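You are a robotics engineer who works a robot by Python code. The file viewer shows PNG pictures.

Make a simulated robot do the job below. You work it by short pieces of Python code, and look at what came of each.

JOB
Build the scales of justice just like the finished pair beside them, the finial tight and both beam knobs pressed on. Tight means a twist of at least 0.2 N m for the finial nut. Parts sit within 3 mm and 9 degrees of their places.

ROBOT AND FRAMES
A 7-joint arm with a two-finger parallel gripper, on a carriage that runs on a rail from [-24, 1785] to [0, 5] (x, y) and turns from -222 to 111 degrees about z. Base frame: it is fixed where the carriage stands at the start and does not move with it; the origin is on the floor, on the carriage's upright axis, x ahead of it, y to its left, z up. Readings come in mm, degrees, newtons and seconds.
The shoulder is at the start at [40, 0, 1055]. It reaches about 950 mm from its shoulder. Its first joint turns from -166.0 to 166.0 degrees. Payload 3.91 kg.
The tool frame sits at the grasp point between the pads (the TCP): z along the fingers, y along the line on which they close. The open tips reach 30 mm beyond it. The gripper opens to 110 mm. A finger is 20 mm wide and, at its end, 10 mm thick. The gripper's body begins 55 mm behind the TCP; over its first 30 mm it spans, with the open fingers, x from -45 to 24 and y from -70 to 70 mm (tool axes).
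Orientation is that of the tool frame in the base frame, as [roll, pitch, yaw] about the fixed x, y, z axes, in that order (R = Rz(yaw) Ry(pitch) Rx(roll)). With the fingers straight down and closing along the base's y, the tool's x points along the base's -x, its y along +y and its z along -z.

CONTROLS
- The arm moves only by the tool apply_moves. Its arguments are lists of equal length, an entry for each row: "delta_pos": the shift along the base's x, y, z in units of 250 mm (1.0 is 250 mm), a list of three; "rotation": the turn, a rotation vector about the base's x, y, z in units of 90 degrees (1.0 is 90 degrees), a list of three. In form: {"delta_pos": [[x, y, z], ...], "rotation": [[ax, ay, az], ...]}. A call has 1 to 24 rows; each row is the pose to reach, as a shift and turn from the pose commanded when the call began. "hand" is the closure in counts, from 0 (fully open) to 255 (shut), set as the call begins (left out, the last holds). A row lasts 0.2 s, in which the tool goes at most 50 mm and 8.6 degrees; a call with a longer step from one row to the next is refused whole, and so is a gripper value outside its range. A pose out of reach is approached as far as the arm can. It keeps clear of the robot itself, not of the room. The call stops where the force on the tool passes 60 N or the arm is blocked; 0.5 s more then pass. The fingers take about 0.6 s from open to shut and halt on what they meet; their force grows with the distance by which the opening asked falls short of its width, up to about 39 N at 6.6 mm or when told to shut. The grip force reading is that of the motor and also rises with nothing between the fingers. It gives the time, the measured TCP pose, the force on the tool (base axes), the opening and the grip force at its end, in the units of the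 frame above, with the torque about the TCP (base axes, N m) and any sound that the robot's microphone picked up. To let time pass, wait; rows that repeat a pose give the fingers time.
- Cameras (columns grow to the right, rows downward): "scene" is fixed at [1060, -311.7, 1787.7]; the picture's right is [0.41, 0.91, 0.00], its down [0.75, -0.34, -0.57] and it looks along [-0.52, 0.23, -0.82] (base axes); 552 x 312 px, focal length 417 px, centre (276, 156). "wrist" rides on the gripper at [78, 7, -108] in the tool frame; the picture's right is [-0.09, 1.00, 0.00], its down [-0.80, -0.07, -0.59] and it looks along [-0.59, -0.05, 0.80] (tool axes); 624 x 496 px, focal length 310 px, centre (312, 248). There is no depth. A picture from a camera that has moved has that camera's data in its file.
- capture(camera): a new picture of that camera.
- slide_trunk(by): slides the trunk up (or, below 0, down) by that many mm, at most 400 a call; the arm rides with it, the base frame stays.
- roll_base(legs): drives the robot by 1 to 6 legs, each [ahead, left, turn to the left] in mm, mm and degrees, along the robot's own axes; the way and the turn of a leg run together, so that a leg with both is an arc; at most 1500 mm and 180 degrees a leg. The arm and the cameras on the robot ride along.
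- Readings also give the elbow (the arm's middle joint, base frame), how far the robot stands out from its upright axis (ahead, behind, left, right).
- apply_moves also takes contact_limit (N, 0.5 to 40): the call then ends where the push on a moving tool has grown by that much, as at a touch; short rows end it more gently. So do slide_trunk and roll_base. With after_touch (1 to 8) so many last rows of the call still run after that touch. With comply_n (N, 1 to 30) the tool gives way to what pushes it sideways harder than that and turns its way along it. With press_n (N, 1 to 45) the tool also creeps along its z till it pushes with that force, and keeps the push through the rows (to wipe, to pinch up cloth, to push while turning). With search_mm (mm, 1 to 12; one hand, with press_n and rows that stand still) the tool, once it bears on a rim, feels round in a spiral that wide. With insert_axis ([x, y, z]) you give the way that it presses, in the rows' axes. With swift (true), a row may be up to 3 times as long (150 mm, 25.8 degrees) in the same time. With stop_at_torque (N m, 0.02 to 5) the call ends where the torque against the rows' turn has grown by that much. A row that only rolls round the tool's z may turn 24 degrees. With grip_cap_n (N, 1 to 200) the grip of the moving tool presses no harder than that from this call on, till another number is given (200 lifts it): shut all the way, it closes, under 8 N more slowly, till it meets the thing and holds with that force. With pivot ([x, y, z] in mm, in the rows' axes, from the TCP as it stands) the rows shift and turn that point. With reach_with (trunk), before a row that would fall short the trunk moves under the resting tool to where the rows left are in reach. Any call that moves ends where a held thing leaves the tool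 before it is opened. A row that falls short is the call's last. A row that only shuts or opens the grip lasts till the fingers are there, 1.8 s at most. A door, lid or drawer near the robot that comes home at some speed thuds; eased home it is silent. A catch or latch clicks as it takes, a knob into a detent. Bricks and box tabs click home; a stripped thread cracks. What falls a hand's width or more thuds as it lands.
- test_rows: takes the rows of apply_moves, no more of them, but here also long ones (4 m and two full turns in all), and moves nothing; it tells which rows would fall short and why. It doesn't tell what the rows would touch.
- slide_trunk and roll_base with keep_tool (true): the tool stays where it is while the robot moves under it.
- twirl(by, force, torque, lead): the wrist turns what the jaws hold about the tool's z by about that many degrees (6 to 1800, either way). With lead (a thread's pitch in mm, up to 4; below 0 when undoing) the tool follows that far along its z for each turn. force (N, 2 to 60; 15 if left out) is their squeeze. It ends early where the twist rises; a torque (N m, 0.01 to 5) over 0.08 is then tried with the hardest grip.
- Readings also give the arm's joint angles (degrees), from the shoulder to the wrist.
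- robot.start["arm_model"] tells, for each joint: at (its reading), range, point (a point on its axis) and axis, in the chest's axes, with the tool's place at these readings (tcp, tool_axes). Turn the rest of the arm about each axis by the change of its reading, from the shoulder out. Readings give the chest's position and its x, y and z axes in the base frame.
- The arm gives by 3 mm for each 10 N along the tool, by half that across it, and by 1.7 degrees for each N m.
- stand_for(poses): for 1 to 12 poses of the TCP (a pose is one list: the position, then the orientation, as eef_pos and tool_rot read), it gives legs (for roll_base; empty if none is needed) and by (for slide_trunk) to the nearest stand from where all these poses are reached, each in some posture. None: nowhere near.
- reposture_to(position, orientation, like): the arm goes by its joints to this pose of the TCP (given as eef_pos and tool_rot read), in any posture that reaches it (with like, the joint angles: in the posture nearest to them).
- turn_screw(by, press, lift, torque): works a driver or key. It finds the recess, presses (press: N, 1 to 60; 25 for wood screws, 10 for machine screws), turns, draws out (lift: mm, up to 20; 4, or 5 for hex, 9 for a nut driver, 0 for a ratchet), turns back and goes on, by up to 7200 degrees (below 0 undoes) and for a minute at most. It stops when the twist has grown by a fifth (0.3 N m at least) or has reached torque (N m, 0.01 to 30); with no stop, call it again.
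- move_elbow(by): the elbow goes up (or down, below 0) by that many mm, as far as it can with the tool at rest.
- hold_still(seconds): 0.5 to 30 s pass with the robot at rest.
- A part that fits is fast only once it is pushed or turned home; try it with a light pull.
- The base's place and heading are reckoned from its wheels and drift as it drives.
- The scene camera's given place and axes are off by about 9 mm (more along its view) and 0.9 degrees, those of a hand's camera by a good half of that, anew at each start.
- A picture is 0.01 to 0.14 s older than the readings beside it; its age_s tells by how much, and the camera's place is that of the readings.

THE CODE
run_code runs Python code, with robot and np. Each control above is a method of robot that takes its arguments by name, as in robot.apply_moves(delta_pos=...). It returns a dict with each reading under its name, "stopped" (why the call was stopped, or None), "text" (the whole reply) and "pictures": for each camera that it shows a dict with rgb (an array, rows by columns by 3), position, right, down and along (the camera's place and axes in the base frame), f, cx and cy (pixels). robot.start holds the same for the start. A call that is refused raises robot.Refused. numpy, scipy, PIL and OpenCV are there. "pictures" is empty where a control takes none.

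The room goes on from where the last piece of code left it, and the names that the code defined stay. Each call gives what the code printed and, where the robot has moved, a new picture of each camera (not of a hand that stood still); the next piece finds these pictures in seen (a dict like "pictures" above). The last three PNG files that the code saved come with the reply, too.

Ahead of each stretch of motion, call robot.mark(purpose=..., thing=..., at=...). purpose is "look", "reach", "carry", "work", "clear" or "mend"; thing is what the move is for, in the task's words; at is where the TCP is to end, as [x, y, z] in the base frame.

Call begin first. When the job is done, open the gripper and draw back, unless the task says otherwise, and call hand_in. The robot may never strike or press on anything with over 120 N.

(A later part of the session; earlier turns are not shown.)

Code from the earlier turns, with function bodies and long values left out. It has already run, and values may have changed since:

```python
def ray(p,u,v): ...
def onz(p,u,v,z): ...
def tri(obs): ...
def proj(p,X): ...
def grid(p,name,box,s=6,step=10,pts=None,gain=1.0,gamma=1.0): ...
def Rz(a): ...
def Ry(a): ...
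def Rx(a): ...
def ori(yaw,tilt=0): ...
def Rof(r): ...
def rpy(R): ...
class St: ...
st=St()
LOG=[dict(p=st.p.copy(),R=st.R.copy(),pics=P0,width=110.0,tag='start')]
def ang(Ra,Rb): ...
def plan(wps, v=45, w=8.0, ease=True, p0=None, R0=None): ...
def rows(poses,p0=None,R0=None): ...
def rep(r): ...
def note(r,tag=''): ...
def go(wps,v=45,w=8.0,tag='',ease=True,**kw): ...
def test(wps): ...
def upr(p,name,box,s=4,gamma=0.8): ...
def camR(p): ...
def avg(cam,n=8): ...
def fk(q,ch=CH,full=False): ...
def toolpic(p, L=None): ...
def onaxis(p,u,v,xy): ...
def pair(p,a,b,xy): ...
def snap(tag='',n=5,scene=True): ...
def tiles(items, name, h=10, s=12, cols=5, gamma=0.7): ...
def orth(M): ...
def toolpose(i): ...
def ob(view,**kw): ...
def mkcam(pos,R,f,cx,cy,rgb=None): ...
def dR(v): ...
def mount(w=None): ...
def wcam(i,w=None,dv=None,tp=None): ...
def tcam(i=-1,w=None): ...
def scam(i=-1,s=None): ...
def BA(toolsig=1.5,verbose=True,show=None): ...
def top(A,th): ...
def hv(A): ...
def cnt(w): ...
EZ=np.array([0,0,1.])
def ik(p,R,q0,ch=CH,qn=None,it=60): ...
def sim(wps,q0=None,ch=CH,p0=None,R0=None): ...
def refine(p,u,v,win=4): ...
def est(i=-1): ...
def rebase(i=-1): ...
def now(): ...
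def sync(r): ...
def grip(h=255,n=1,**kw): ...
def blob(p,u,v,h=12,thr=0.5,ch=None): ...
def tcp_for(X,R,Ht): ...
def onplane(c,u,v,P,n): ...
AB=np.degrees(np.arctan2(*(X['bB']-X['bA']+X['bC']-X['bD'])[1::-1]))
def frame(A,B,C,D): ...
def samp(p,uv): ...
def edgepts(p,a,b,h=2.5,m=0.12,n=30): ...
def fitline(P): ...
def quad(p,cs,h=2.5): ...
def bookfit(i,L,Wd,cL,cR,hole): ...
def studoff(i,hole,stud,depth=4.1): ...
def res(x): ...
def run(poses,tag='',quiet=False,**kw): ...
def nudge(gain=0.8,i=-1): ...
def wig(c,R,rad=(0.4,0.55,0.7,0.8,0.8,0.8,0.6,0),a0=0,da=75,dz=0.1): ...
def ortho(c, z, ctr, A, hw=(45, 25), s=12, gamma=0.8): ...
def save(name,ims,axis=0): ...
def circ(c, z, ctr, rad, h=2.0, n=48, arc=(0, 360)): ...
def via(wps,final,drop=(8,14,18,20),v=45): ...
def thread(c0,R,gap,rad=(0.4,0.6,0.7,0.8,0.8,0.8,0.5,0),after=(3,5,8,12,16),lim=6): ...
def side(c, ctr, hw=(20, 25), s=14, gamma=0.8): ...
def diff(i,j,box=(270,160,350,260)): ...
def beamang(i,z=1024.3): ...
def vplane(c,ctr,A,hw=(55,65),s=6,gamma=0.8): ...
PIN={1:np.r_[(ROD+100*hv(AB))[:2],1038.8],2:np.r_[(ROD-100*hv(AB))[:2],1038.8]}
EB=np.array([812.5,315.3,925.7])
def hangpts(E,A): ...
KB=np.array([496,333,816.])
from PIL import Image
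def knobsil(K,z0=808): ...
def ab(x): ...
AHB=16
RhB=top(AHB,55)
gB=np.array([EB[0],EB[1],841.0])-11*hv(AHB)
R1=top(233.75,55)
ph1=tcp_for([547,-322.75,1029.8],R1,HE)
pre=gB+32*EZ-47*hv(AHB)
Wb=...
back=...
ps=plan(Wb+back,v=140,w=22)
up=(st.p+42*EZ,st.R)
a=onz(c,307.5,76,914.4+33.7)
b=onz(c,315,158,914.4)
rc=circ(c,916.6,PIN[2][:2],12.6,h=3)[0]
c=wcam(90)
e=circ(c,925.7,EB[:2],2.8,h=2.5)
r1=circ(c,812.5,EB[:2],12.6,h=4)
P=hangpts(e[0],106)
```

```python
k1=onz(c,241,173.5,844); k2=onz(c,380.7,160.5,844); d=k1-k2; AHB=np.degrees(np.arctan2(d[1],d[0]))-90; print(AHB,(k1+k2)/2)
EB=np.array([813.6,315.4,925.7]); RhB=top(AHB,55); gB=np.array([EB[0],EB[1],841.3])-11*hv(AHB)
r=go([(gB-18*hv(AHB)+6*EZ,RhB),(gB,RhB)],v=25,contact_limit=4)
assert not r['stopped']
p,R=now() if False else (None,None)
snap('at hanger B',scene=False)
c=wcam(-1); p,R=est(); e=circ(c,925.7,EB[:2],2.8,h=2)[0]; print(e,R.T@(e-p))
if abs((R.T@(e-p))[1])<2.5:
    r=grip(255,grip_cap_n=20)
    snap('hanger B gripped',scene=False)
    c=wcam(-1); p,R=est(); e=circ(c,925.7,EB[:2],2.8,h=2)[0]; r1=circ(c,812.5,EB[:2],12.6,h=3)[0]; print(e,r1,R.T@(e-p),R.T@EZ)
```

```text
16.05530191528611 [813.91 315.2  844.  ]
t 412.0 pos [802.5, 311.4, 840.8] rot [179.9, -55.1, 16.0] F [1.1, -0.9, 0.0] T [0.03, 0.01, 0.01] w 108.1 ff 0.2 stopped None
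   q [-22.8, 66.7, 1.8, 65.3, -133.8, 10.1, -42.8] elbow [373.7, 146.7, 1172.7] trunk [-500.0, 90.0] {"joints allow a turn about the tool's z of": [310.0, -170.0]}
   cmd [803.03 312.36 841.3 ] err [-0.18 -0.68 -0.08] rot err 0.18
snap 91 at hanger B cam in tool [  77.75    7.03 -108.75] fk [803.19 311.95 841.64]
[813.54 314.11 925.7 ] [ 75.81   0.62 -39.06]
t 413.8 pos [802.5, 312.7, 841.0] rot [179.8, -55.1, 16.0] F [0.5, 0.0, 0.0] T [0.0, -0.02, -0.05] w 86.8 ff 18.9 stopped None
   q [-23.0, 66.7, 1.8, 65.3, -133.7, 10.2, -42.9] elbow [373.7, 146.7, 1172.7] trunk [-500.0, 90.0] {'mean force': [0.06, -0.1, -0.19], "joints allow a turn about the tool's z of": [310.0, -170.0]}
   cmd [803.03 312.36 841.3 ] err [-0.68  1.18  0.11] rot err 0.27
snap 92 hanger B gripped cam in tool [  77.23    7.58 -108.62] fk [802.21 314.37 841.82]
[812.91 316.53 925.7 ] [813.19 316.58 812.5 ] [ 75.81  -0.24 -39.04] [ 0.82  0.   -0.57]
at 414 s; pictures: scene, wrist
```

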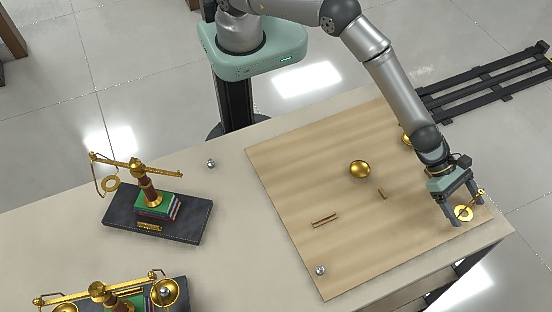

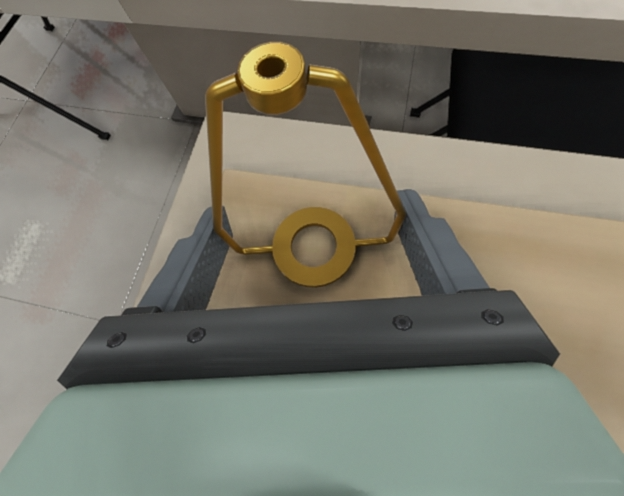

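```python
HE2=R.T@(e-p)
ph1=tcp_for([547,-322.7,1029.5],R1,HE2); print(ph1)
back=[(st.p+45*EZ-10*hv(AHB),RhB),(np.array([690,190,950.]),top(338,57)),(np.array([650,-20,985.]),top(288,55)),(np.array([605,-215,978.]),top(245,55)),(ph1+29*EZ+40*hv(AB),R1),(ph1+29*EZ,R1)]
test(back)
robot.mark(purpose='carry',thing='second hanger',at=[float(x) for x in ph1])
ps=plan(back+[(ph1+27*EZ,R1)],v=45)+[(ph1+25*EZ,R1),(ph1+24*EZ,R1)]
r=run(ps)
snap('hanger B over pin 1')
c=wcam(-1); p,R=est()
E=p+R@HE2; print('eye by model',E, circ(c,E[2],E[:2],2.8,h=1.5))
pts=[np.array([E[0],E[1],1038.3]),np.array([E[0],E[1],1023.6])]
print([np.round(proj(c,x),1) for x in pts])
grid(c,'/tmp/a.png',(240,90,330,190),s=11,pts=[proj(c,x) for x in pts],gamma=0.8)
```

```text
[ 553.61 -313.29  945.01]
every row is in reach
t 418.6 pos [553.9, -314.4, 969.6] rot [179.9, -55.0, -126.0] F [0.5, 0.5, -1.0] T [0.01, 0.01, 0.0] w 86.9 ff 19.7 stopped None
   q [3.0, 53.8, -23.2, 73.4, -34.6, 76.6, -59.2] elbow [369.5, -34.5, 1252.4] trunk [-500.0, 90.0] {"joints allow a turn about the tool's z of": [280.0, -120.0]}
   cmd [ 553.61 -313.29  969.01] err [-0.08 -0.33  0.35] rot err 0.18
snap 93 hanger B over pin 1 cam in tool [  77.21    7.5  -107.47] fk [ 553.15 -312.83  969.13]
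eye by model [ 546.98 -323.21 1053.6 ] (array([ 547.  , -323.13, 1053.6 ]), np.float64(2.8676990207280917), 48, 0.058413738850877195)
[array([282.8, 118.8]), array([291.1, 153.6])]
at 419 s; pictures: scene, wrist, a.png
```

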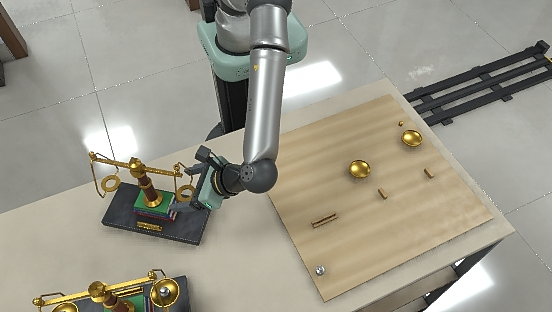

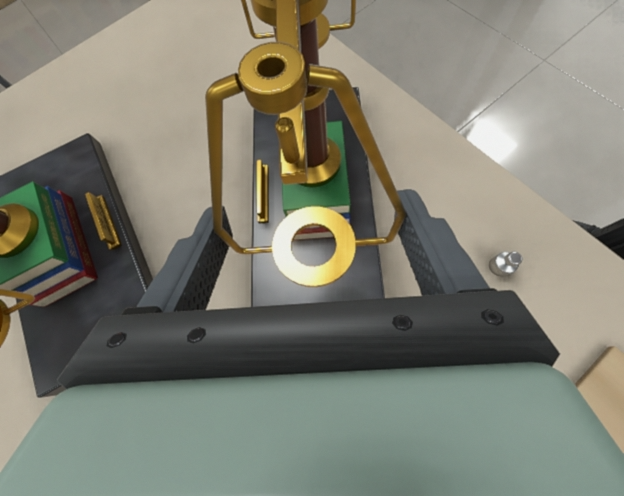

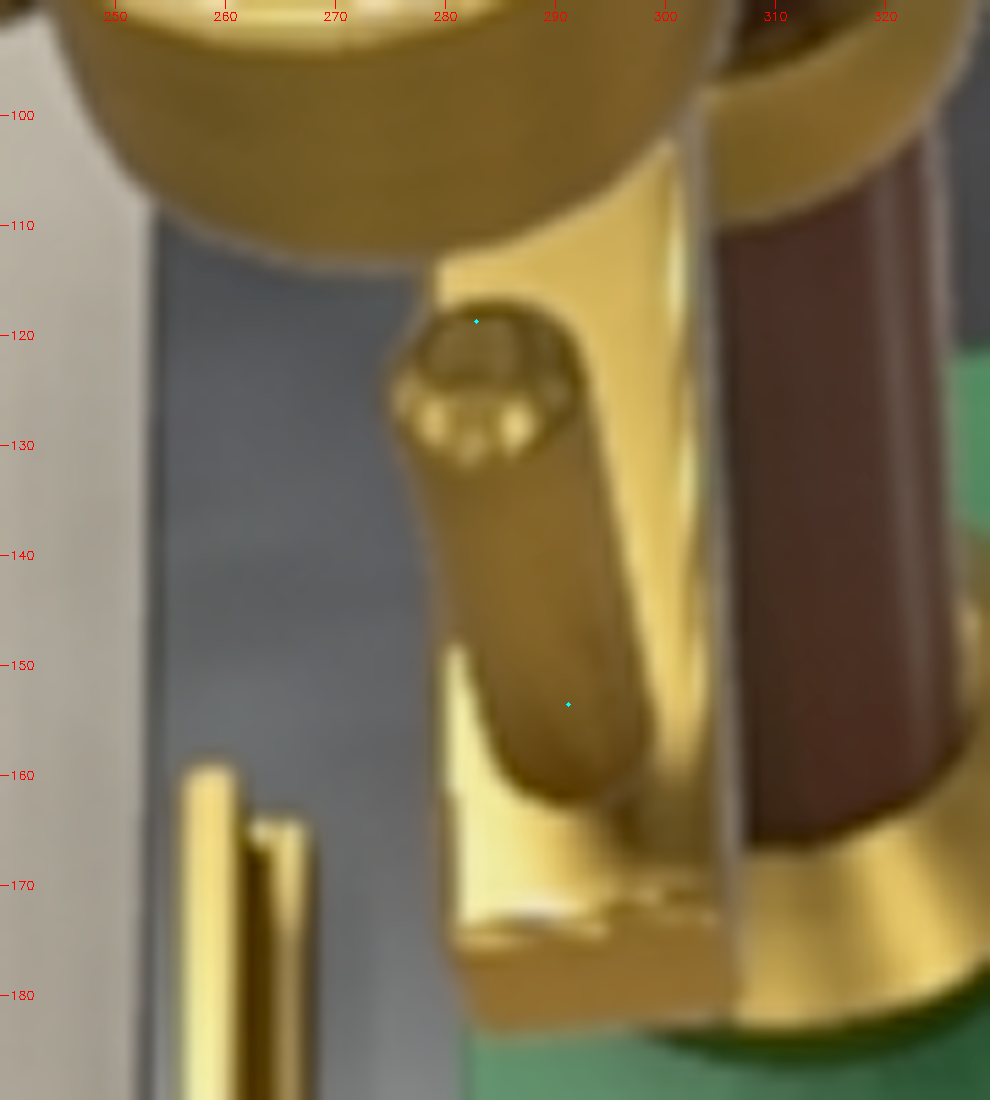

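```python
pt=onz(c,283.3,121.3,1038.3); pb=onz(c,291.3,155.8,1023.6); print(pt-E,pb-E)
d=((pt+pb)/2-E)*[1,1,0]*0.6
p0=st.p+d
ps=[(p0-EZ*z,R1) for z in (3,6,8.5,11,14,17,20,22.5,24,25,25.7)]
r=run(ps,contact_limit=3)
snap('hanger B on pin',scene=True)
c=wcam(-1); p,R=est(); print('eye',p+R@HE2)
grid(c,'/tmp/a.png',(220,0,330,135),s=6,gamma=0.8)
```

```text
[  0.38   0.71 -15.3 ] [  0.45   0.65 -30.  ]
t 421.6 pos [552.6, -313.0, 943.8] rot [179.9, -55.1, -126.1] F [-0.6, 0.1, 0.5] T [0.0, 0.01, 0.01] w 86.9 ff 19.2 stopped stopped in row 11: the force on the tool changed by as much as was asked; the commanded pose now lies on the row's line, as far along as the tool got
   q [3.0, 55.9, -22.9, 73.7, -34.4, 75.0, -57.4] elbow [374.0, -31.5, 1241.5] trunk [-501.0, 89.0] {"joints allow a turn about the tool's z of": [280.0, -120.0], 'stopped in row 11': "the force on the tool changed by as much as was asked; the commanded pose now lies on the row's line, as far along as the tool got"}
   cmd [ 553.86 -312.88  944.04] err [-0.86  0.65  0.  ] rot err 0.13
snap 94 hanger B on pin cam in tool [  78.19    6.63 -109.17] fk [ 553.4  -311.46  944.28]
eye [ 546.71 -321.68 1028.72]
at 422 s; pictures: scene, wrist, a.png
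```

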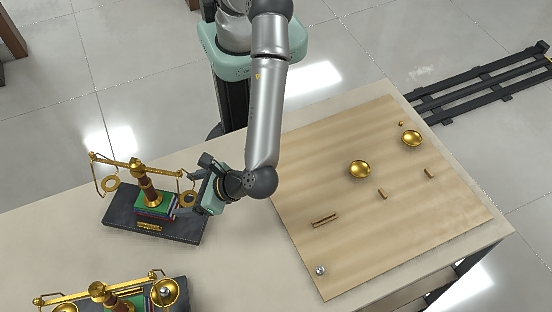

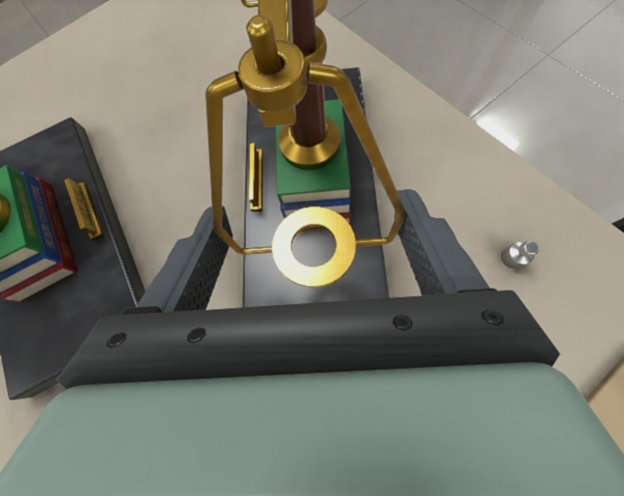

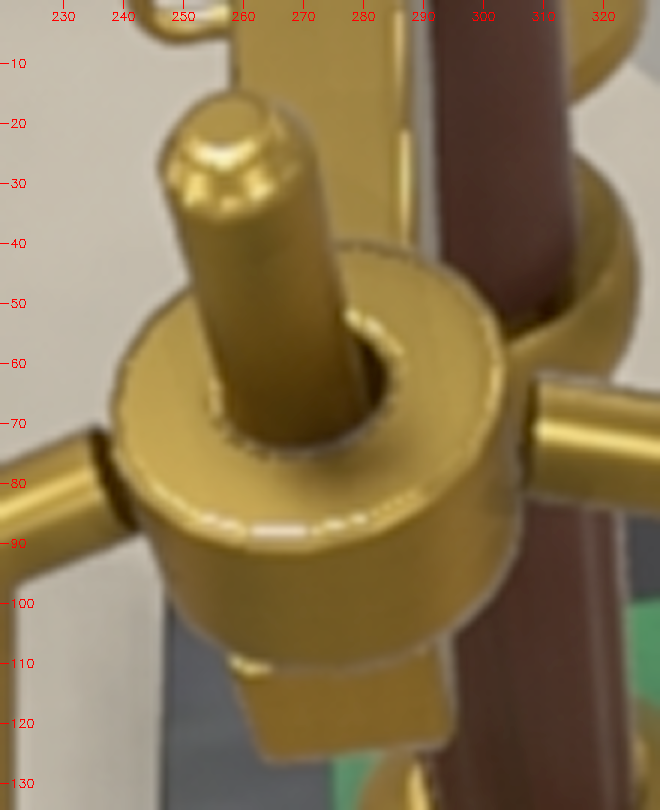

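```python
obs=[]
for i in (10,11,12,19,20):
    c=wcam(i); u,v=proj(c,KB); 
    try:
        b=blob(c,u,v,h=14); print(i,b)
    except Exception as e: print(e)
RKB=top(268,0)
gkb=np.array([496,330.5,839.8])
W=[(st.p+50*hv(AB)+8*EZ,R1)]
W2=[(np.array([590,-150,975.]),top(242,42)),(np.array([540,120,950.]),top(256,16)),(np.array([500,310,895.]),top(267,1)),(gkb+40*EZ,RKB)]
sim(W+W2); test(W+W2)
robot.mark(purpose='clear',thing='second hanger',at=[float(x) for x in W[0][0]])
r=grip(cnt(106))
r=go(W,v=30)
snap('hanger B released')
robot.mark(purpose='reach',thing='second beam knob',at=[float(x) for x in gkb])
ps=plan(W2,v=48)+[(gkb+30*EZ,RKB),(gkb+26*EZ,RKB)]
r=run(ps,hand=cnt(30))
snap('over knob B')
Image.fromarray(LOG[-2]['pics']['wrist']['rgb']).save('/tmp/a.png')
c=wcam(-1); u,v=proj(c,KB); u=int(u);v=int(v)
grid(c,'/tmp/b.png',(u-25,v-25,u+25,v+25),s=16,step=5,pts=[proj(c,x) for x in knobsil(gkb)[:12]])
```

```text
10 (array([481.9 , 229.66]), np.float64(15.22379634504086))
11 (array([542.02, 224.57]), np.float64(18.5683189461059))
12 (array([541.93, 225.32]), np.float64(18.452394368930936))
19 (array([521.69, 150.5 ]), np.float64(15.083460158536035))
operands could not be broadcast together with shapes (29,28) (29,29) 
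[ 583. -273.  952.] q [  4.  57. -15.  68. -38.  83. -55.] err 0.0 elbow [ 377.  -34. 1233.] wrist [ 683. -137. 1070.]
[ 590. -150.  975.] q [  1.  45.  -3.  79. -36.  79. -51.] err 0.0 elbow [ 336.   -7. 1298.] wrist [ 654.  -29. 1127.]
[540. 120. 950.] q [-14.  34.   7.  96. -20.  60. -45.] err 0.0 elbow [ 275.   63. 1350.] wrist [ 554.  175. 1147.]
[500. 310. 895.] q [-28.  40.   9.  94.  -9.  47. -46.] err 0.0 elbow [ 279.  133. 1323.] wrist [ 500.  314. 1100.]
[496. 330. 880.] q [-31.  42.   7.  93.  -7.  45. -47.] err 0.0 elbow [ 281.  149. 1312.] wrist [ 496.  331. 1085.]
every row is in reach
t 422.1 pos [552.6, -313.0, 943.7] rot [179.9, -55.1, -126.1] F [0.8, 0.5, 0.2] T [-0.01, -0.01, 0.01] w 106.0 ff 0.0 stopped None
   q [3.0, 55.9, -22.9, 73.7, -34.4, 75.0, -57.4] elbow [374.0, -31.5, 1241.5] trunk [-501.0, 89.0] {'mean force': [-0.17, -0.23, 0.03], "joints allow a turn about the tool's z of": [280.0, -120.0]}
   cmd [ 553.86 -312.88  944.04] err [-0.86  0.6  -0.05] rot err 0.13
t 423.1 pos [581.4, -271.2, 951.1] rot [179.9, -55.1, -126.1] F [-0.9, 0.0, -0.1] T [0.03, -0.02, 0.0] w 106.0 ff 0.1 stopped None
   q [0.4, 57.7, -21.6, 67.9, -32.8, 81.0, -57.3] elbow [381.0, -15.9, 1231.9] trunk [-501.0, 89.0] {"joints allow a turn about the tool's z of": [280.0, -120.0]}
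   cmd [ 583.42 -272.56  952.04] err [-1.27  1.87 -0.48] rot err 0.13
snap 95 hanger B released cam in tool [  77.79    5.62 -107.83] fk [ 582.9  -270.17  952.03]
t 426.9 pos [495.8, 331.1, 866.3] rot [-179.8, 0.0, -92.1] F [0.2, -0.2, 0.9] T [0.04, 0.01, 0.01] w 31.0 ff 0.0 stopped None
   q [-29.3, 43.6, 9.5, 93.6, -9.8, 43.3, -44.6] elbow [289.0, 146.1, 1305.4] trunk [-501.0, 89.0] {"joints allow a turn about the tool's z of": [270.0, -160.0]}
   cmd [496.  330.5 865.8] err [-0.41  0.51  0.54] rot err 0.22
snap 96 over knob B cam in tool [  78.5     9.05 -108.83] fk [495.37 330.91 866.39]
at 427 s; pictures: scene, wrist, a.png, b.png
```

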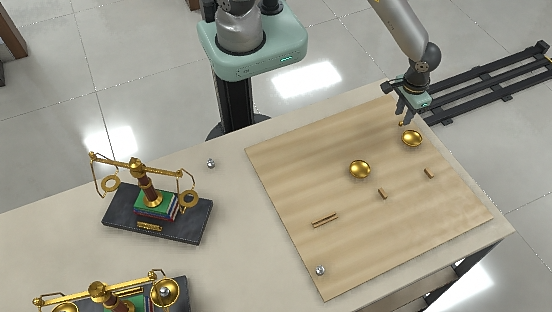

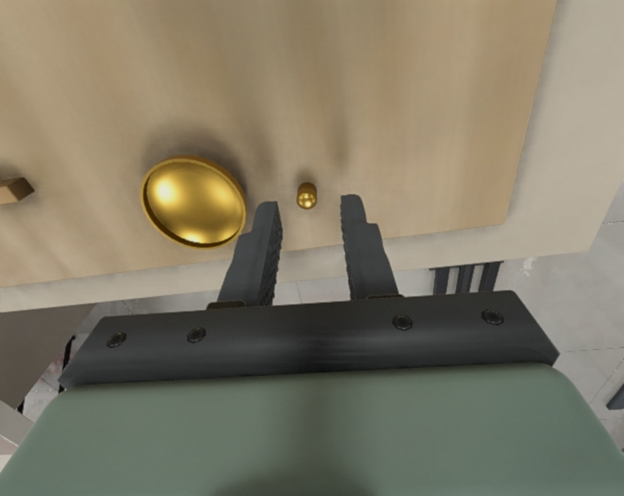

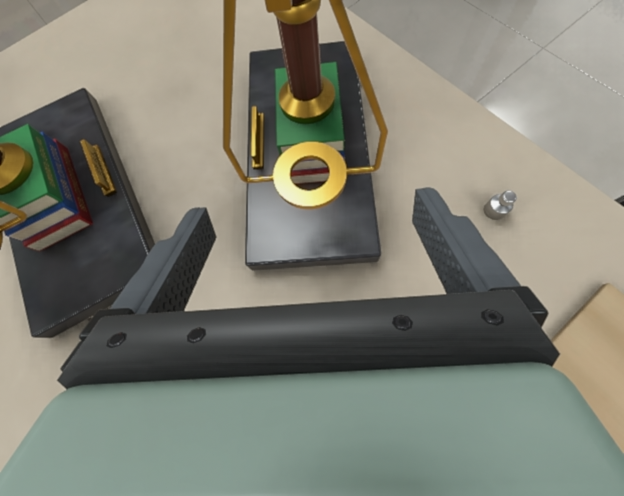

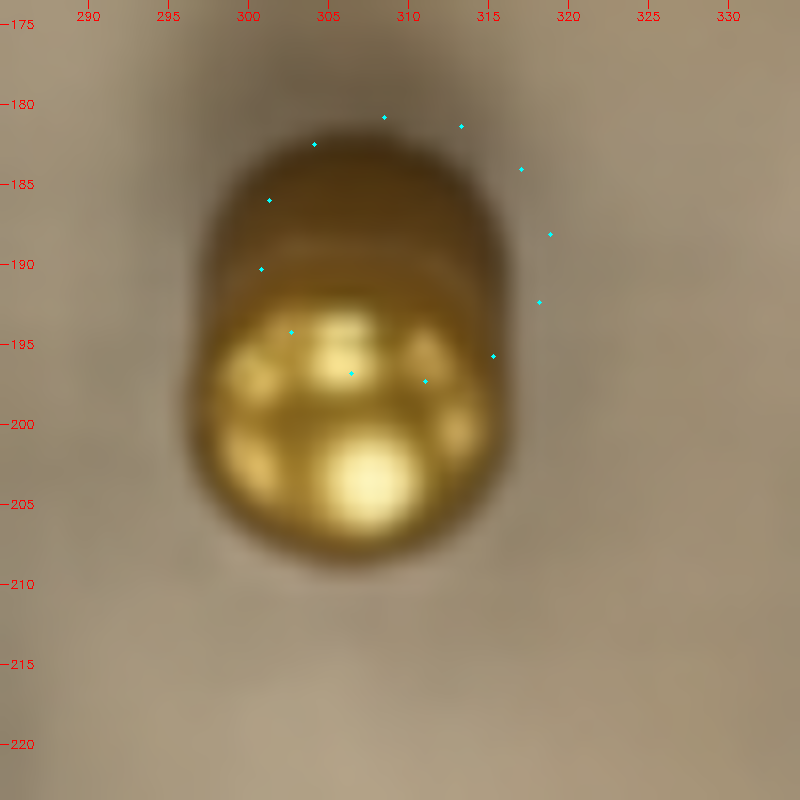

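```python
f=onz(c,306.7,181.4,808.3); K=f+5.75*hv(np.degrees(np.arctan2(*(f-c['position'])[1::-1]))); print(K, onaxis(c,306.4,199.2,K[:2]))
KB=K.copy(); p,R=est(96); print(p-st.p)
print('pan B',circ(c,825,[559,327],29,h=4))
gk=np.array([K[0],K[1],839.5])-0.5*(p-st.p)*[1,1,0]
r=run([(gk+z*EZ,RKB) for z in (19,11,5,2,0)],contact_limit=4,hand=cnt(23))
assert not r['stopped']
r=grip(255,grip_cap_n=25)
snap('knob B gripped',scene=False)
c=wcam(-1); p,R=est(); print(p, R.T@(KB-p))
grid(c,'/tmp/b.png',(280,185,345,250),s=13,step=5,pts=[proj(c,x) for x in knobsil(KB)[:12]],gamma=0.8)
grid(c,'/tmp/a.png',(100,160,270,290),s=7,step=10,gamma=0.8)
```

```text
[498.23 330.71 808.3 ] [497.87 330.78 819.8 ]
[-0.91  0.43  0.84]
pan B (array([561.03, 324.7 , 825.  ]), np.float64(28.866462963945676), 48, 0.3244887442952784)
t 428.5 pos [498.2, 332.2, 837.7] rot [-179.8, 0.0, -92.1] F [-0.5, -1.1, -0.5] T [0.03, 0.0, 0.04] w 23.3 ff 0.1 stopped None
   q [-29.4, 46.5, 9.1, 93.2, -10.4, 40.9, -44.4] elbow [298.8, 151.4, 1290.7] trunk [-501.0, 89.0] {"joints allow a turn about the tool's z of": [270.0, -160.0]}
   cmd [498.69 330.5  839.5 ] err [-0.69  0.67 -0.83] rot err 0.22
t 429.2 pos [498.2, 332.3, 837.6] rot [-179.8, 0.0, -92.1] F [-1.0, -0.3, -0.7] T [-0.01, -0.03, -0.01] w 10.9 ff 22.3 stopped None
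   q [-29.4, 46.5, 9.1, 93.2, -10.4, 40.9, -44.4] elbow [298.8, 151.4, 1290.7] trunk [-501.0, 89.0] {'mean force': [-0.06, 0.17, 0.17], "joints allow a turn about the tool's z of": [270.0, -160.0]}
   cmd [498.69 330.5  839.5 ] err [-0.69  0.67 -0.88] rot err 0.22
snap 97 knob B gripped cam in tool [  79.83    7.19 -110.93] fk [497.8  330.04 839.64]
[498.02 330.95 839.26] [ 0.23 -0.08 30.97]
at 429 s; pictures: scene, wrist, b.png, a.png
```

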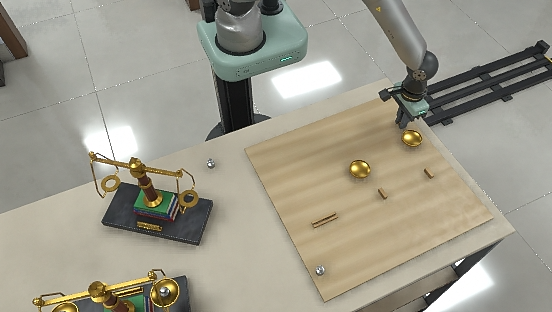

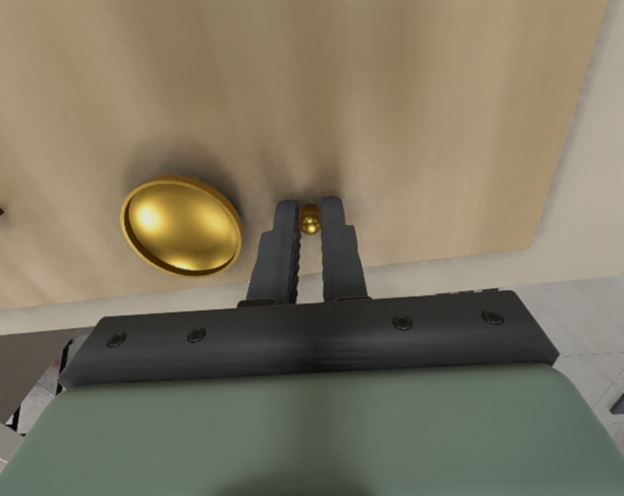

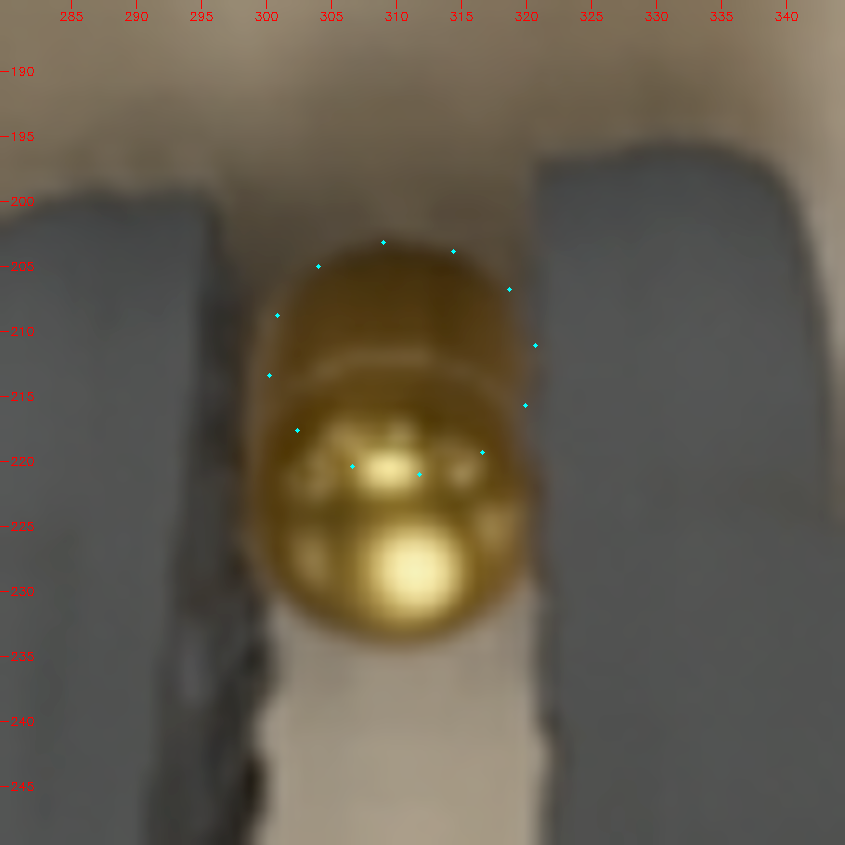

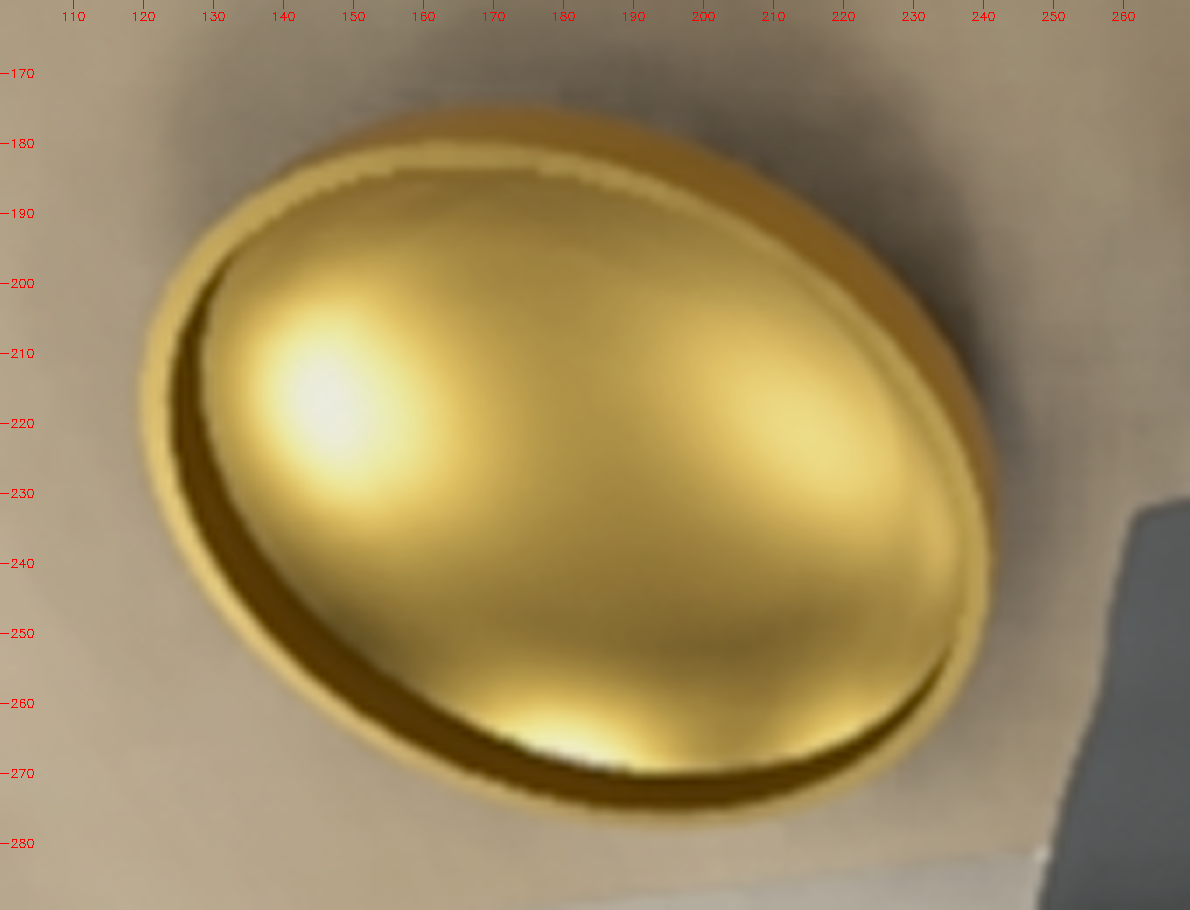

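```python
f=onz(c,309.8,203.0,808.3); K=f+5.6*hv(np.degrees(np.arctan2(*(f-c['position'])[1::-1]))); HK=R.T@(K-p); print(HK)
PIN[1]=np.array([547.2,-322.4,1038.5])
RK1=top(233.75,0)
pk=tcp_for([547.2,-322.4,1029.3],RK1,HK); print(pk)
robot.mark(purpose='carry',thing='second beam knob',at=[float(x) for x in pk])
W=[(st.p+45*EZ,RKB),(np.array([540,0,1030.]),top(250,0)),(np.array([552,-250,1108.]),top(236,0)),(pk+43*EZ,RK1)]
test(W)
ps=plan(W,v=48)+[(pk+z*EZ,RK1) for z in (34,28,24.5,23.5)]
r=run(ps)
snap('knob B over pin 1')
c=wcam(-1); p,R=est(); Kb=p+R@HK; print(Kb)
pts=[PIN[1],np.r_[PIN[1][:2],1029.3],np.r_[Kb[:2],1038.5],np.r_[Kb[:2],1029.3]]
print([np.round(proj(c,x),1) for x in pts])
grid(c,'/tmp/b.png',(280,170,340,225),s=16,step=5,pts=[proj(c,x) for x in pts[2:]]+[proj(c,x) for x in knobsil(Kb,Kb[2])[:12]],gamma=0.8)
```

```text
[ 0.39 -0.54 30.97]
[ 547.   -321.76 1060.27]
every row is in reach
t 433.6 pos [545.9, -322.0, 1083.2] rot [-179.7, -0.1, -126.2] F [-1.0, -0.2, -0.3] T [-0.01, -0.02, 0.02] w 10.9 ff 22.0 stopped None
   q [28.9, 33.9, -5.7, 71.9, 3.2, 74.1, -88.3] elbow [252.8, -121.5, 1346.3] trunk [-501.0, 89.0] {"joints allow a turn about the tool's z of": [290.0, -90.0]}
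   cmd [ 547.   -321.76 1083.77] err [-1.24 -0.48  0.07] rot err 0.32
snap 98 knob B over pin 1 cam in tool [  77.8     6.08 -108.9 ] fk [ 545.62 -322.49 1084.47]
[ 546.35 -323.03 1052.96]
[array([309.5, 201.2]), array([309.8, 193.9]), array([309.9, 199.6]), array([310.1, 192.4])]
at 434 s; pictures: scene, wrist, b.png
```

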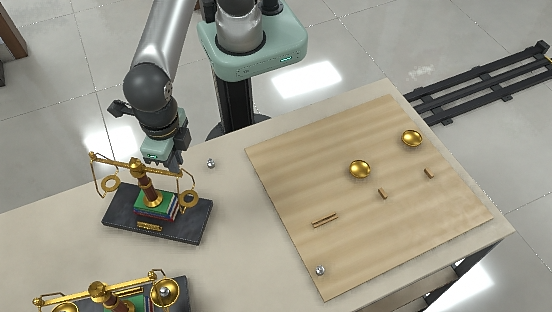

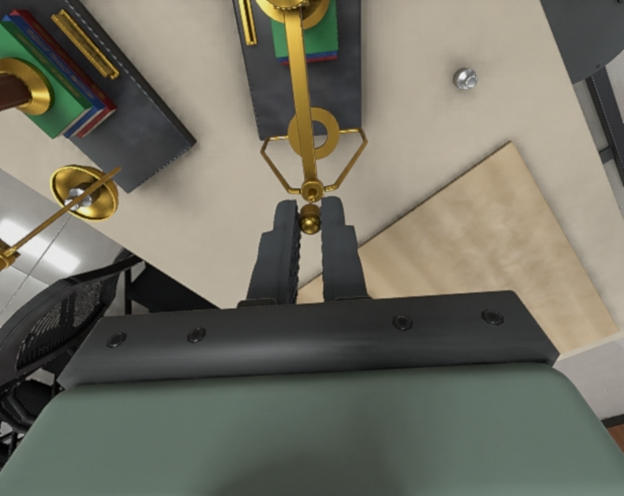

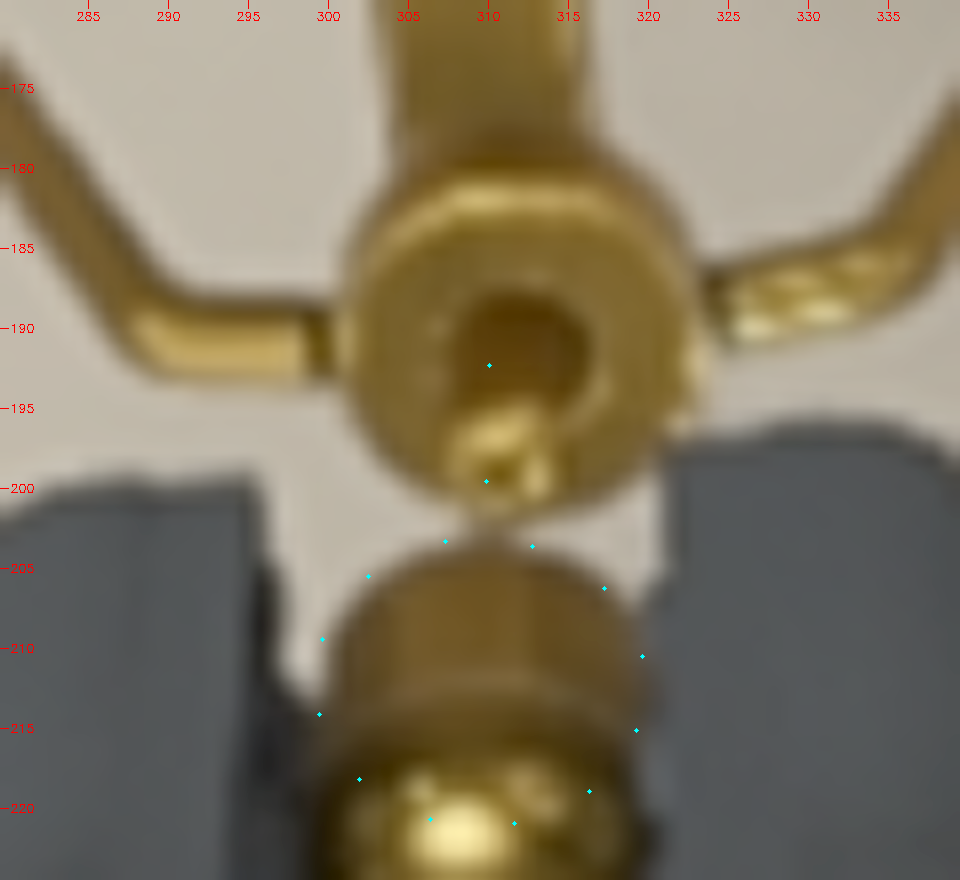

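```python
pt=onz(c,310.6,199.3,1038.3); print(pt-Kb)
d=(pt-Kb)*[1,1,0]
TGT=pt.copy()
p0=st.p+0.7*d
ps=[(p0-EZ*z,RK1) for z in (3,7,11,13,14,15,16,17.5,19,21,22.5)]
r=run(ps,contact_limit=3)
snap('knob B on pin',scene=False)
c=wcam(-1); p,R=est(); Kb=p+R@HK; print(Kb, ab(TGT-Kb))
grid(c,'/tmp/b.png',(275,165,345,240),s=11,step=5,pts=[proj(c,x) for x in knobsil(Kb,Kb[2])[:12]],gamma=0.8)
```

```text
[ -0.36   0.19 -14.66]
t 436.1 pos [547.4, -321.0, 1061.2] rot [-179.7, -0.1, -126.2] F [-0.3, -0.5, 0.5] T [-0.02, 0.02, 0.01] w 10.9 ff 22.0 stopped None
   q [28.9, 34.6, -5.6, 74.4, 3.2, 70.9, -88.3] elbow [254.7, -121.9, 1346.9] trunk [-501.0, 89.0] {"joints allow a turn about the tool's z of": [290.0, -100.0]}
   cmd [ 546.75 -321.63 1061.27] err [-0.44 -0.09  0.16] rot err 0.32
snap 99 knob B on pin cam in tool [  78.5     7.54 -110.4 ] fk [ 545.2  -322.44 1061.66]
[ 546.75 -322.37 1031.17] [-0.83  0.34  7.13]
at 436 s; pictures: scene, wrist, b.png
```

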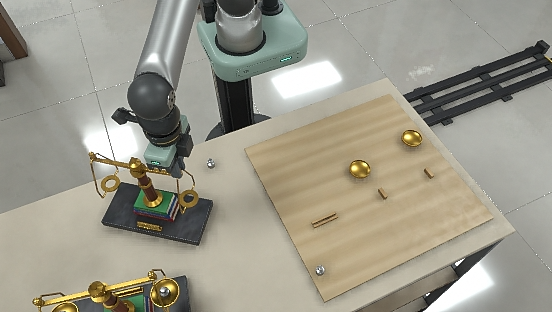

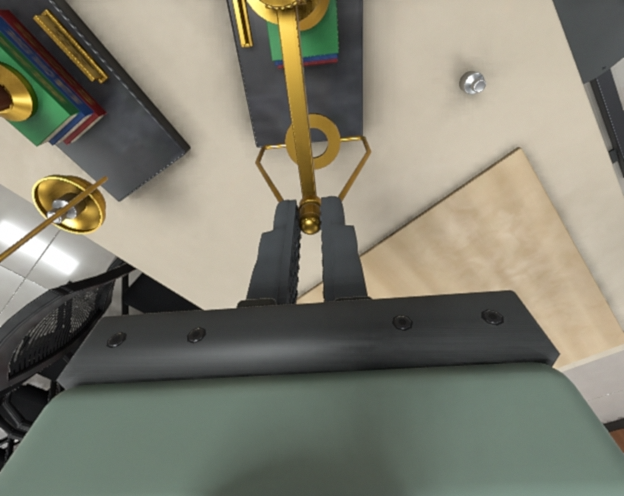

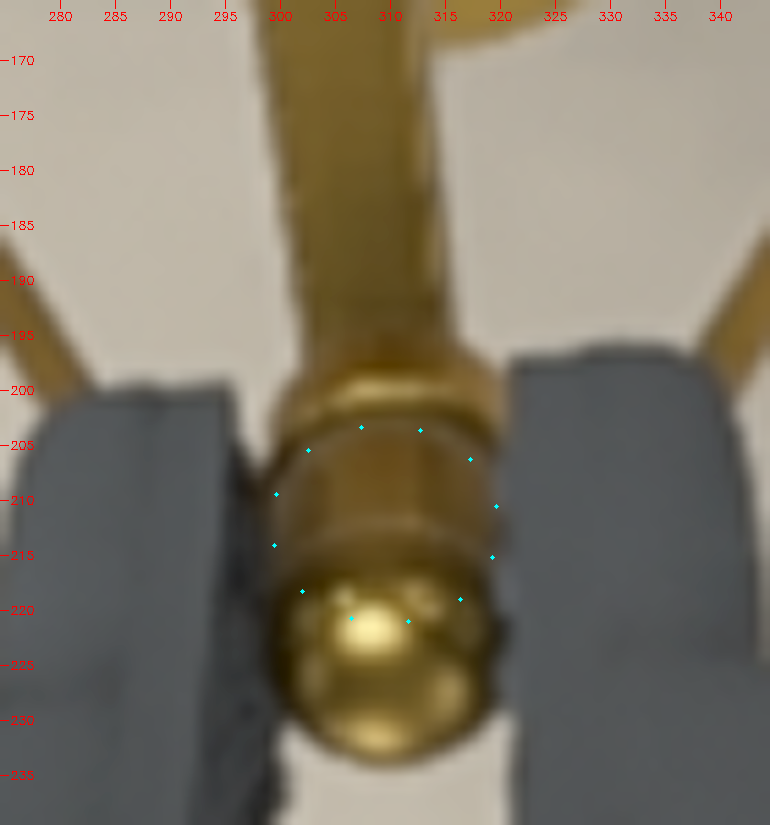

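```python
robot.mark(purpose='work',thing='second beam knob',at=[float(x) for x in st.p-2*EZ])
p0=st.p.copy()
r=run([(p0-EZ*z,RK1) for z in np.arange(1.0,9.1,1.0)],contact_limit=14)
heard=r.get('heard'); print('heard',heard)
snap('knob B pressed',scene=False)
p,R=est(); print(p+R@HK)
if heard:
    z0=p[2]
    r=run([(np.array([p0[0],p0[1],z]),RK1) for z in (z0-2.5,z0+0.8,z0+2.0,z0+2.0,z0+2.0)])
    snap('knob B pulled',scene=False)
    p,R=est(); print(p+R@HK)
c=wcam(-1)
grid(c,'/tmp/b.png',(275,165,345,240),s=11,step=5,gamma=0.8)
```

```text
t 438.2 pos [546.3, -321.8, 1058.4] rot [-179.4, -0.1, -126.1] F [0.2, 0.0, 12.7] T [0.08, 0.01, 0.0] w 11.0 ff 22.7 stopped None
   q [29.0, 34.6, -5.5, 74.7, 3.2, 70.3, -88.4] elbow [253.9, -122.6, 1344.4] trunk [-501.0, 89.0] {"joints allow a turn about the tool's z of": [290.0, -110.0], 'heard': 'snap'}
   cmd [ 546.75 -321.63 1052.27] err [-0.96 -0.5   6.97] rot err 0.63
heard snap
snap 100 knob B pressed cam in tool [  78.83    6.73 -110.04] fk [ 545.26 -322.47 1060.08]
[ 546.33 -323.2  1028.68]
t 439.2 pos [544.3, -321.5, 1060.1] rot [-179.6, -0.1, -126.2] F [-1.0, -2.5, -4.4] T [-0.01, 0.03, -0.04] w 10.9 ff 22.1 stopped None
   q [29.0, 34.5, -5.5, 74.7, 3.2, 70.7, -88.3] elbow [255.0, -120.6, 1348.1] trunk [-501.0, 89.0] {'mean force': [-1.18, -2.04, -4.49], "joints allow a turn about the tool's z of": [290.0, -100.0]}
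   cmd [ 546.75 -321.63 1061.64] err [-1.41  0.2  -1.63] rot err 0.42
snap 101 knob B pulled cam in tool [  76.86    5.45 -109.21] fk [ 546.38 -321.36 1059.92]
[ 546.   -322.17 1029.52]
at 439 s; pictures: scene, wrist, b.png
```

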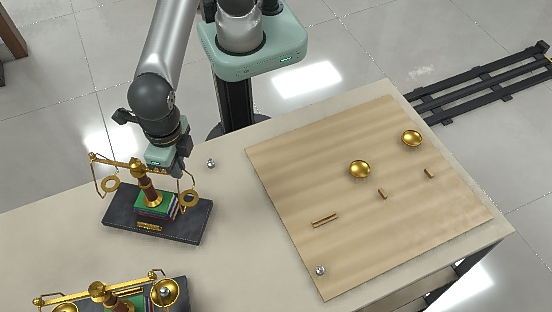

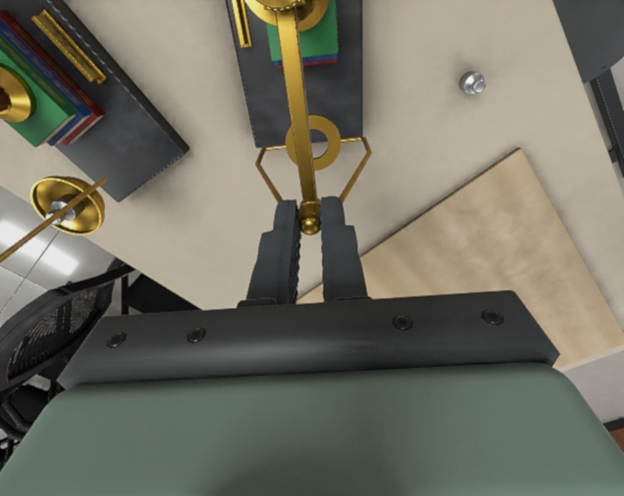

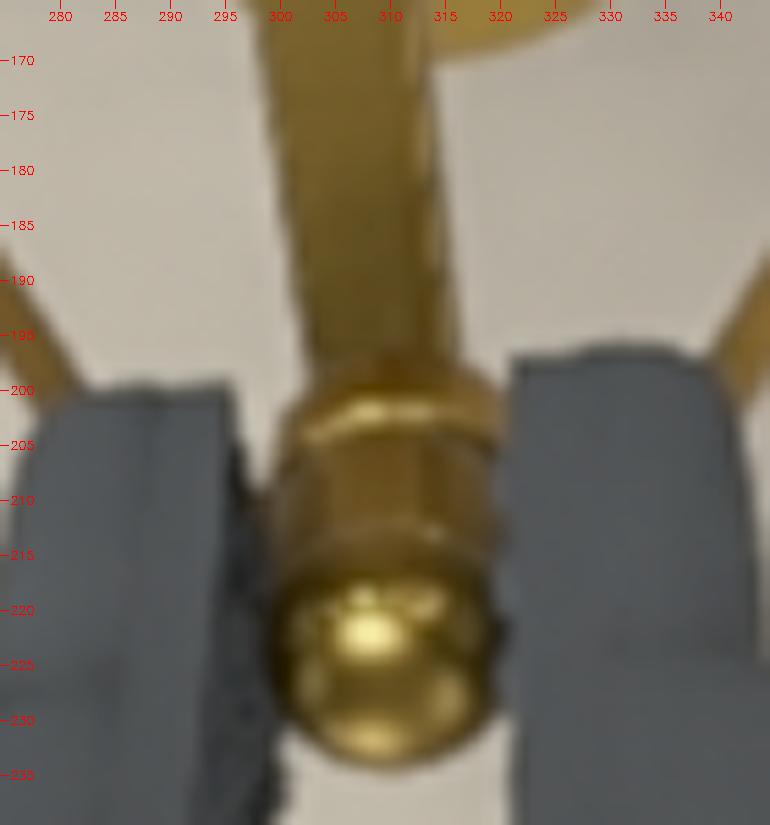

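```python
from scipy.optimize import least_squares
c=wcam(97)
outer_top=[(119.3,216),(124,198),(140,184),(165,179.5),(190,183.5),(210,194),(228,212),(239,230),(241.2,243),(236,260),(220,273.5),(196,277.8),(170,273.3),(148,262),(131,245),(122,230)]
inner_top=[(123.5,216),(127,202),(142,188.5),(165,183.7),(190,187.5),(210,198),(226,214.5),(237.6,241),(232,259),(218,271),(196,275.4),(170,270.5),(150,260),(133,242)]
inner_bot=[(128,213),(131.5,229),(140,243.5),(155,257),(175,266.7),(197,270),(215,267.3),(228,259.5)]
outer_bot=[(170,174.2),(190,176.7),(210,185),(225,197),(236,212),(241.5,228)]
def fitc(c,pts,z):
    P=np.array([onz(c,u,v,z)[:2] for u,v in pts])
    s=least_squares(lambda x:np.linalg.norm(P-x[:2],axis=1)-x[2],[*P.mean(0),28]); return np.round(s.x,2),np.round(np.std(s.fun),2)
for z in (821,823,825,827): print(z,fitc(c,outer_top,z),fitc(c,inner_top,z))
for z in (816,818,820): print(z,'ib',fitc(c,inner_bot,z),'ob',fitc(c,outer_bot,z))
for i in (10,11,12,19,20,26,63,96,97):
    cc=wcam(i); u,v=proj(cc,[561,324.7,825])
    print(i,round(u),round(v),np.round(cc['position']),end=' ')
    try: print([np.round(np.r_[circ(cc,z,[561,324.7],28.8,h=3)[0][:2],circ(cc,z,[561,324.7],28.8,h=3)[1]],1) for z in (825,)])
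    except Exception as e: print('x')
ims=[]
for i in (10,12,19,96):
    ims.append(side(wcam(i),np.array([561,324.7,818.]),hw=(36,26),s=8))
save('/tmp/a.png',[np.hstack(ims[:2]),np.hstack(ims[2:])])
```

```text
821 (array([564.23, 327.59,  29.99]), np.float64(0.38)) (array([564.13, 327.58,  28.02]), np.float64(0.37))
823 (array([563.02, 326.38,  29.54]), np.float64(0.37)) (array([562.93, 326.38,  27.59]), np.float64(0.37))
825 (array([561.81, 325.18,  29.08]), np.float64(0.37)) (array([561.72, 325.17,  27.16]), np.float64(0.36))
827 (array([560.61, 323.97,  28.62]), np.float64(0.36)) (array([560.52, 323.97,  26.74]), np.float64(0.35))
816 ib (array([564.65, 327.92,  28.14]), np.float64(0.08)) ob (array([562.98, 325.99,  28.75]), np.float64(0.08))
818 ib (array([563.48, 326.76,  27.72]), np.float64(0.08)) ob (array([561.84, 324.85,  28.32]), np.float64(0.08))
820 ib (array([562.31, 325.59,  27.31]), np.float64(0.08)) ob (array([560.7 , 323.71,  27.9 ]), np.float64(0.07))
10 572 214 [ 333.  264. 1028.] [array([560.8, 323.4,  28. ])]
11 663 206 [336. 286. 967.] [array([559.7, 323.6,  28. ])]
12 663 207 [336. 286. 967.] [array([561.4, 324.7,  28.4])]
19 619 184 [ 458.  123. 1033.] [array([561.7, 323.9,  28.8])]
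20 766 160 [442. 141. 969.] [array([ 828.3, -149.4,  569.9])]
26 176 -200 [ 657.  -56. 1045.] [array([561.2, 323.4,  29.3])]
63 190 323 [370. 263. 973.] [array([561.7, 324.1,  28. ])]
96 195 207 [482. 248. 980.] [array([561.1, 324.9,  28.5])]
97 183 233 [485. 248. 952.] [array([560.9, 324.7,  28.2])]
at 439 s; pictures: a.png
```

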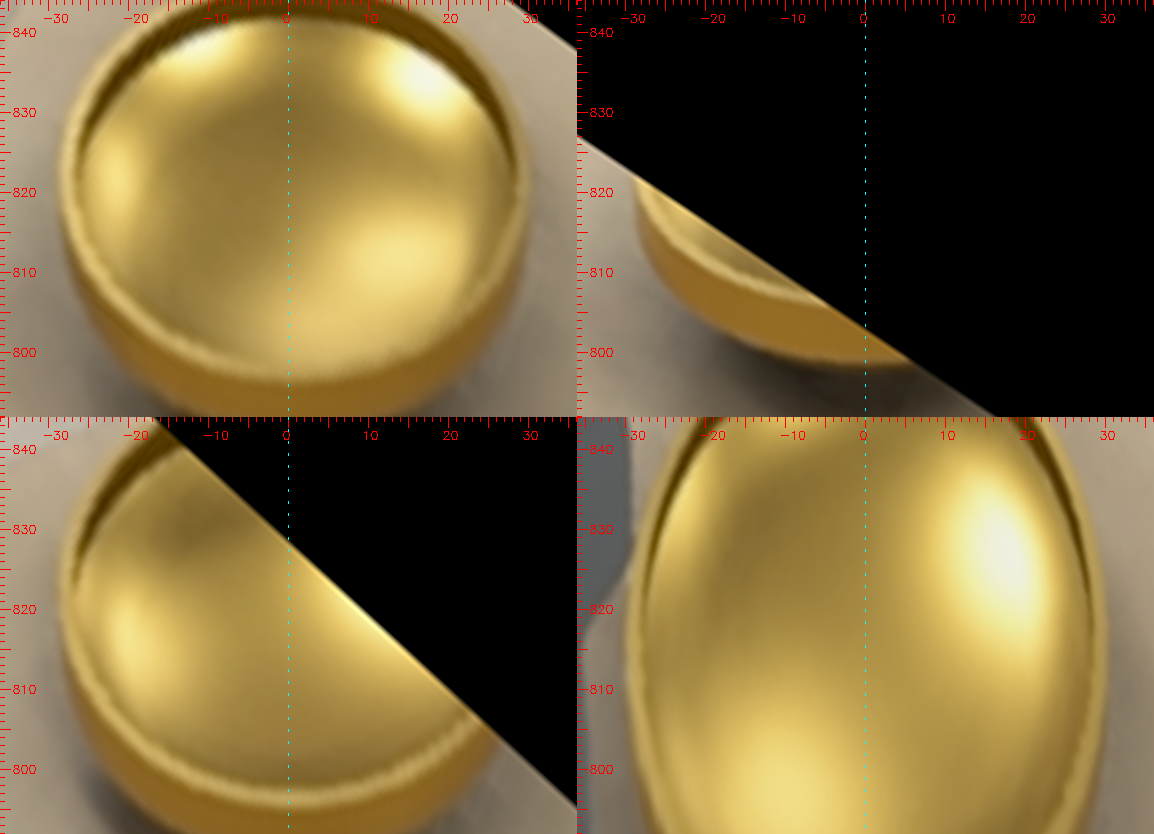

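```python
TP=45
CT=np.array([-10,0,30.])
def pinch(ctr,A,side_,zrim,d=4.0):
    R=top(A,TP); C=np.r_[np.array(ctr[:2],float)+28.0*hv(A+90*side_)[:2],zrim-d]
    return C-R@CT,R
PB=np.array([561.3,324.5,825.])
gp,Rp=pinch(PB,298,+1,825)
RC1=np.array([546.6,-322.2,916.1])
pp,Rq=pinch(RC1,279,+1,930)
print(gp,pp)
up=(st.p+42*EZ,st.R)
Wp=[up,(np.array([565,-120,1080.]),top(255,15)),(np.array([578,210,935.]),top(290,40)),(gp+30*EZ,Rp)]
Wq=[(gp,Rp),(gp+45*EZ,Rp),(np.array([615,0,945.]),top(287,45)),(pp+10*EZ+70*hv(AB),Rq),(pp+10*EZ,Rq),(pp,Rq)]
sim(Wp+Wq); test(Wp+Wq)
```

```text
[579.38 350.13 849.28] [ 572.04 -303.85  954.28]
[ 547. -322. 1104.] q [ 30.  33.  -4.  70.   2.  77. -87.] err 0.0 elbow [ 247. -123. 1352.] wrist [ 547. -322. 1309.]
[ 565. -120. 1080.] q [  8.  25.   1.  88. -16.  70. -76.] err 0.0 elbow [ 235.  -26. 1383.] wrist [ 579.  -69. 1278.]
[578. 210. 935.] q [-33.  45.   1.  85. -43.  68. -52.] err 0.0 elbow [ 287.  164. 1297.] wrist [ 533.  334. 1092.]
[579. 350. 879.] q [-45.  62.   1.  63. -45.  77. -53.] err 0.0 elbow [ 291.  250. 1199.] wrist [ 511.  478. 1024.]
[579. 350. 849.] q [-45.  65.   1.  62. -45.  75. -52.] err 0.0 elbow [ 295.  256. 1181.] wrist [511. 478. 994.]
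[579. 350. 894.] q [-45.  61.   1.  63. -44.  78. -54.] err 0.0 elbow [ 287.  249. 1207.] wrist [ 511.  478. 1039.]
[615.   0. 945.] q [-18.  40.  -5.  96. -53.  56. -57.] err 0.0 elbow [ 301.   83. 1322.] wrist [ 573.  139. 1090.]
[ 613. -247.  964.] q [  7.  39.  -5.  93. -59.  47. -68.] err 0.0 elbow [ 308.  -38. 1325.] wrist [ 591. -104. 1109.]
[ 572. -304.  964.] q [ 14.  36.  -5.  99. -64.  41. -67.] err 0.0 elbow [ 288.  -64. 1340.] wrist [ 549. -161. 1109.]
[ 572. -304.  954.] q [ 15.  37.  -4. 100. -66.  41. -65.] err 0.0 elbow [ 291.  -68. 1336.] wrist [ 549. -161. 1099.]
every row is in reach
at 439 s; pictures: scene, wrist
```

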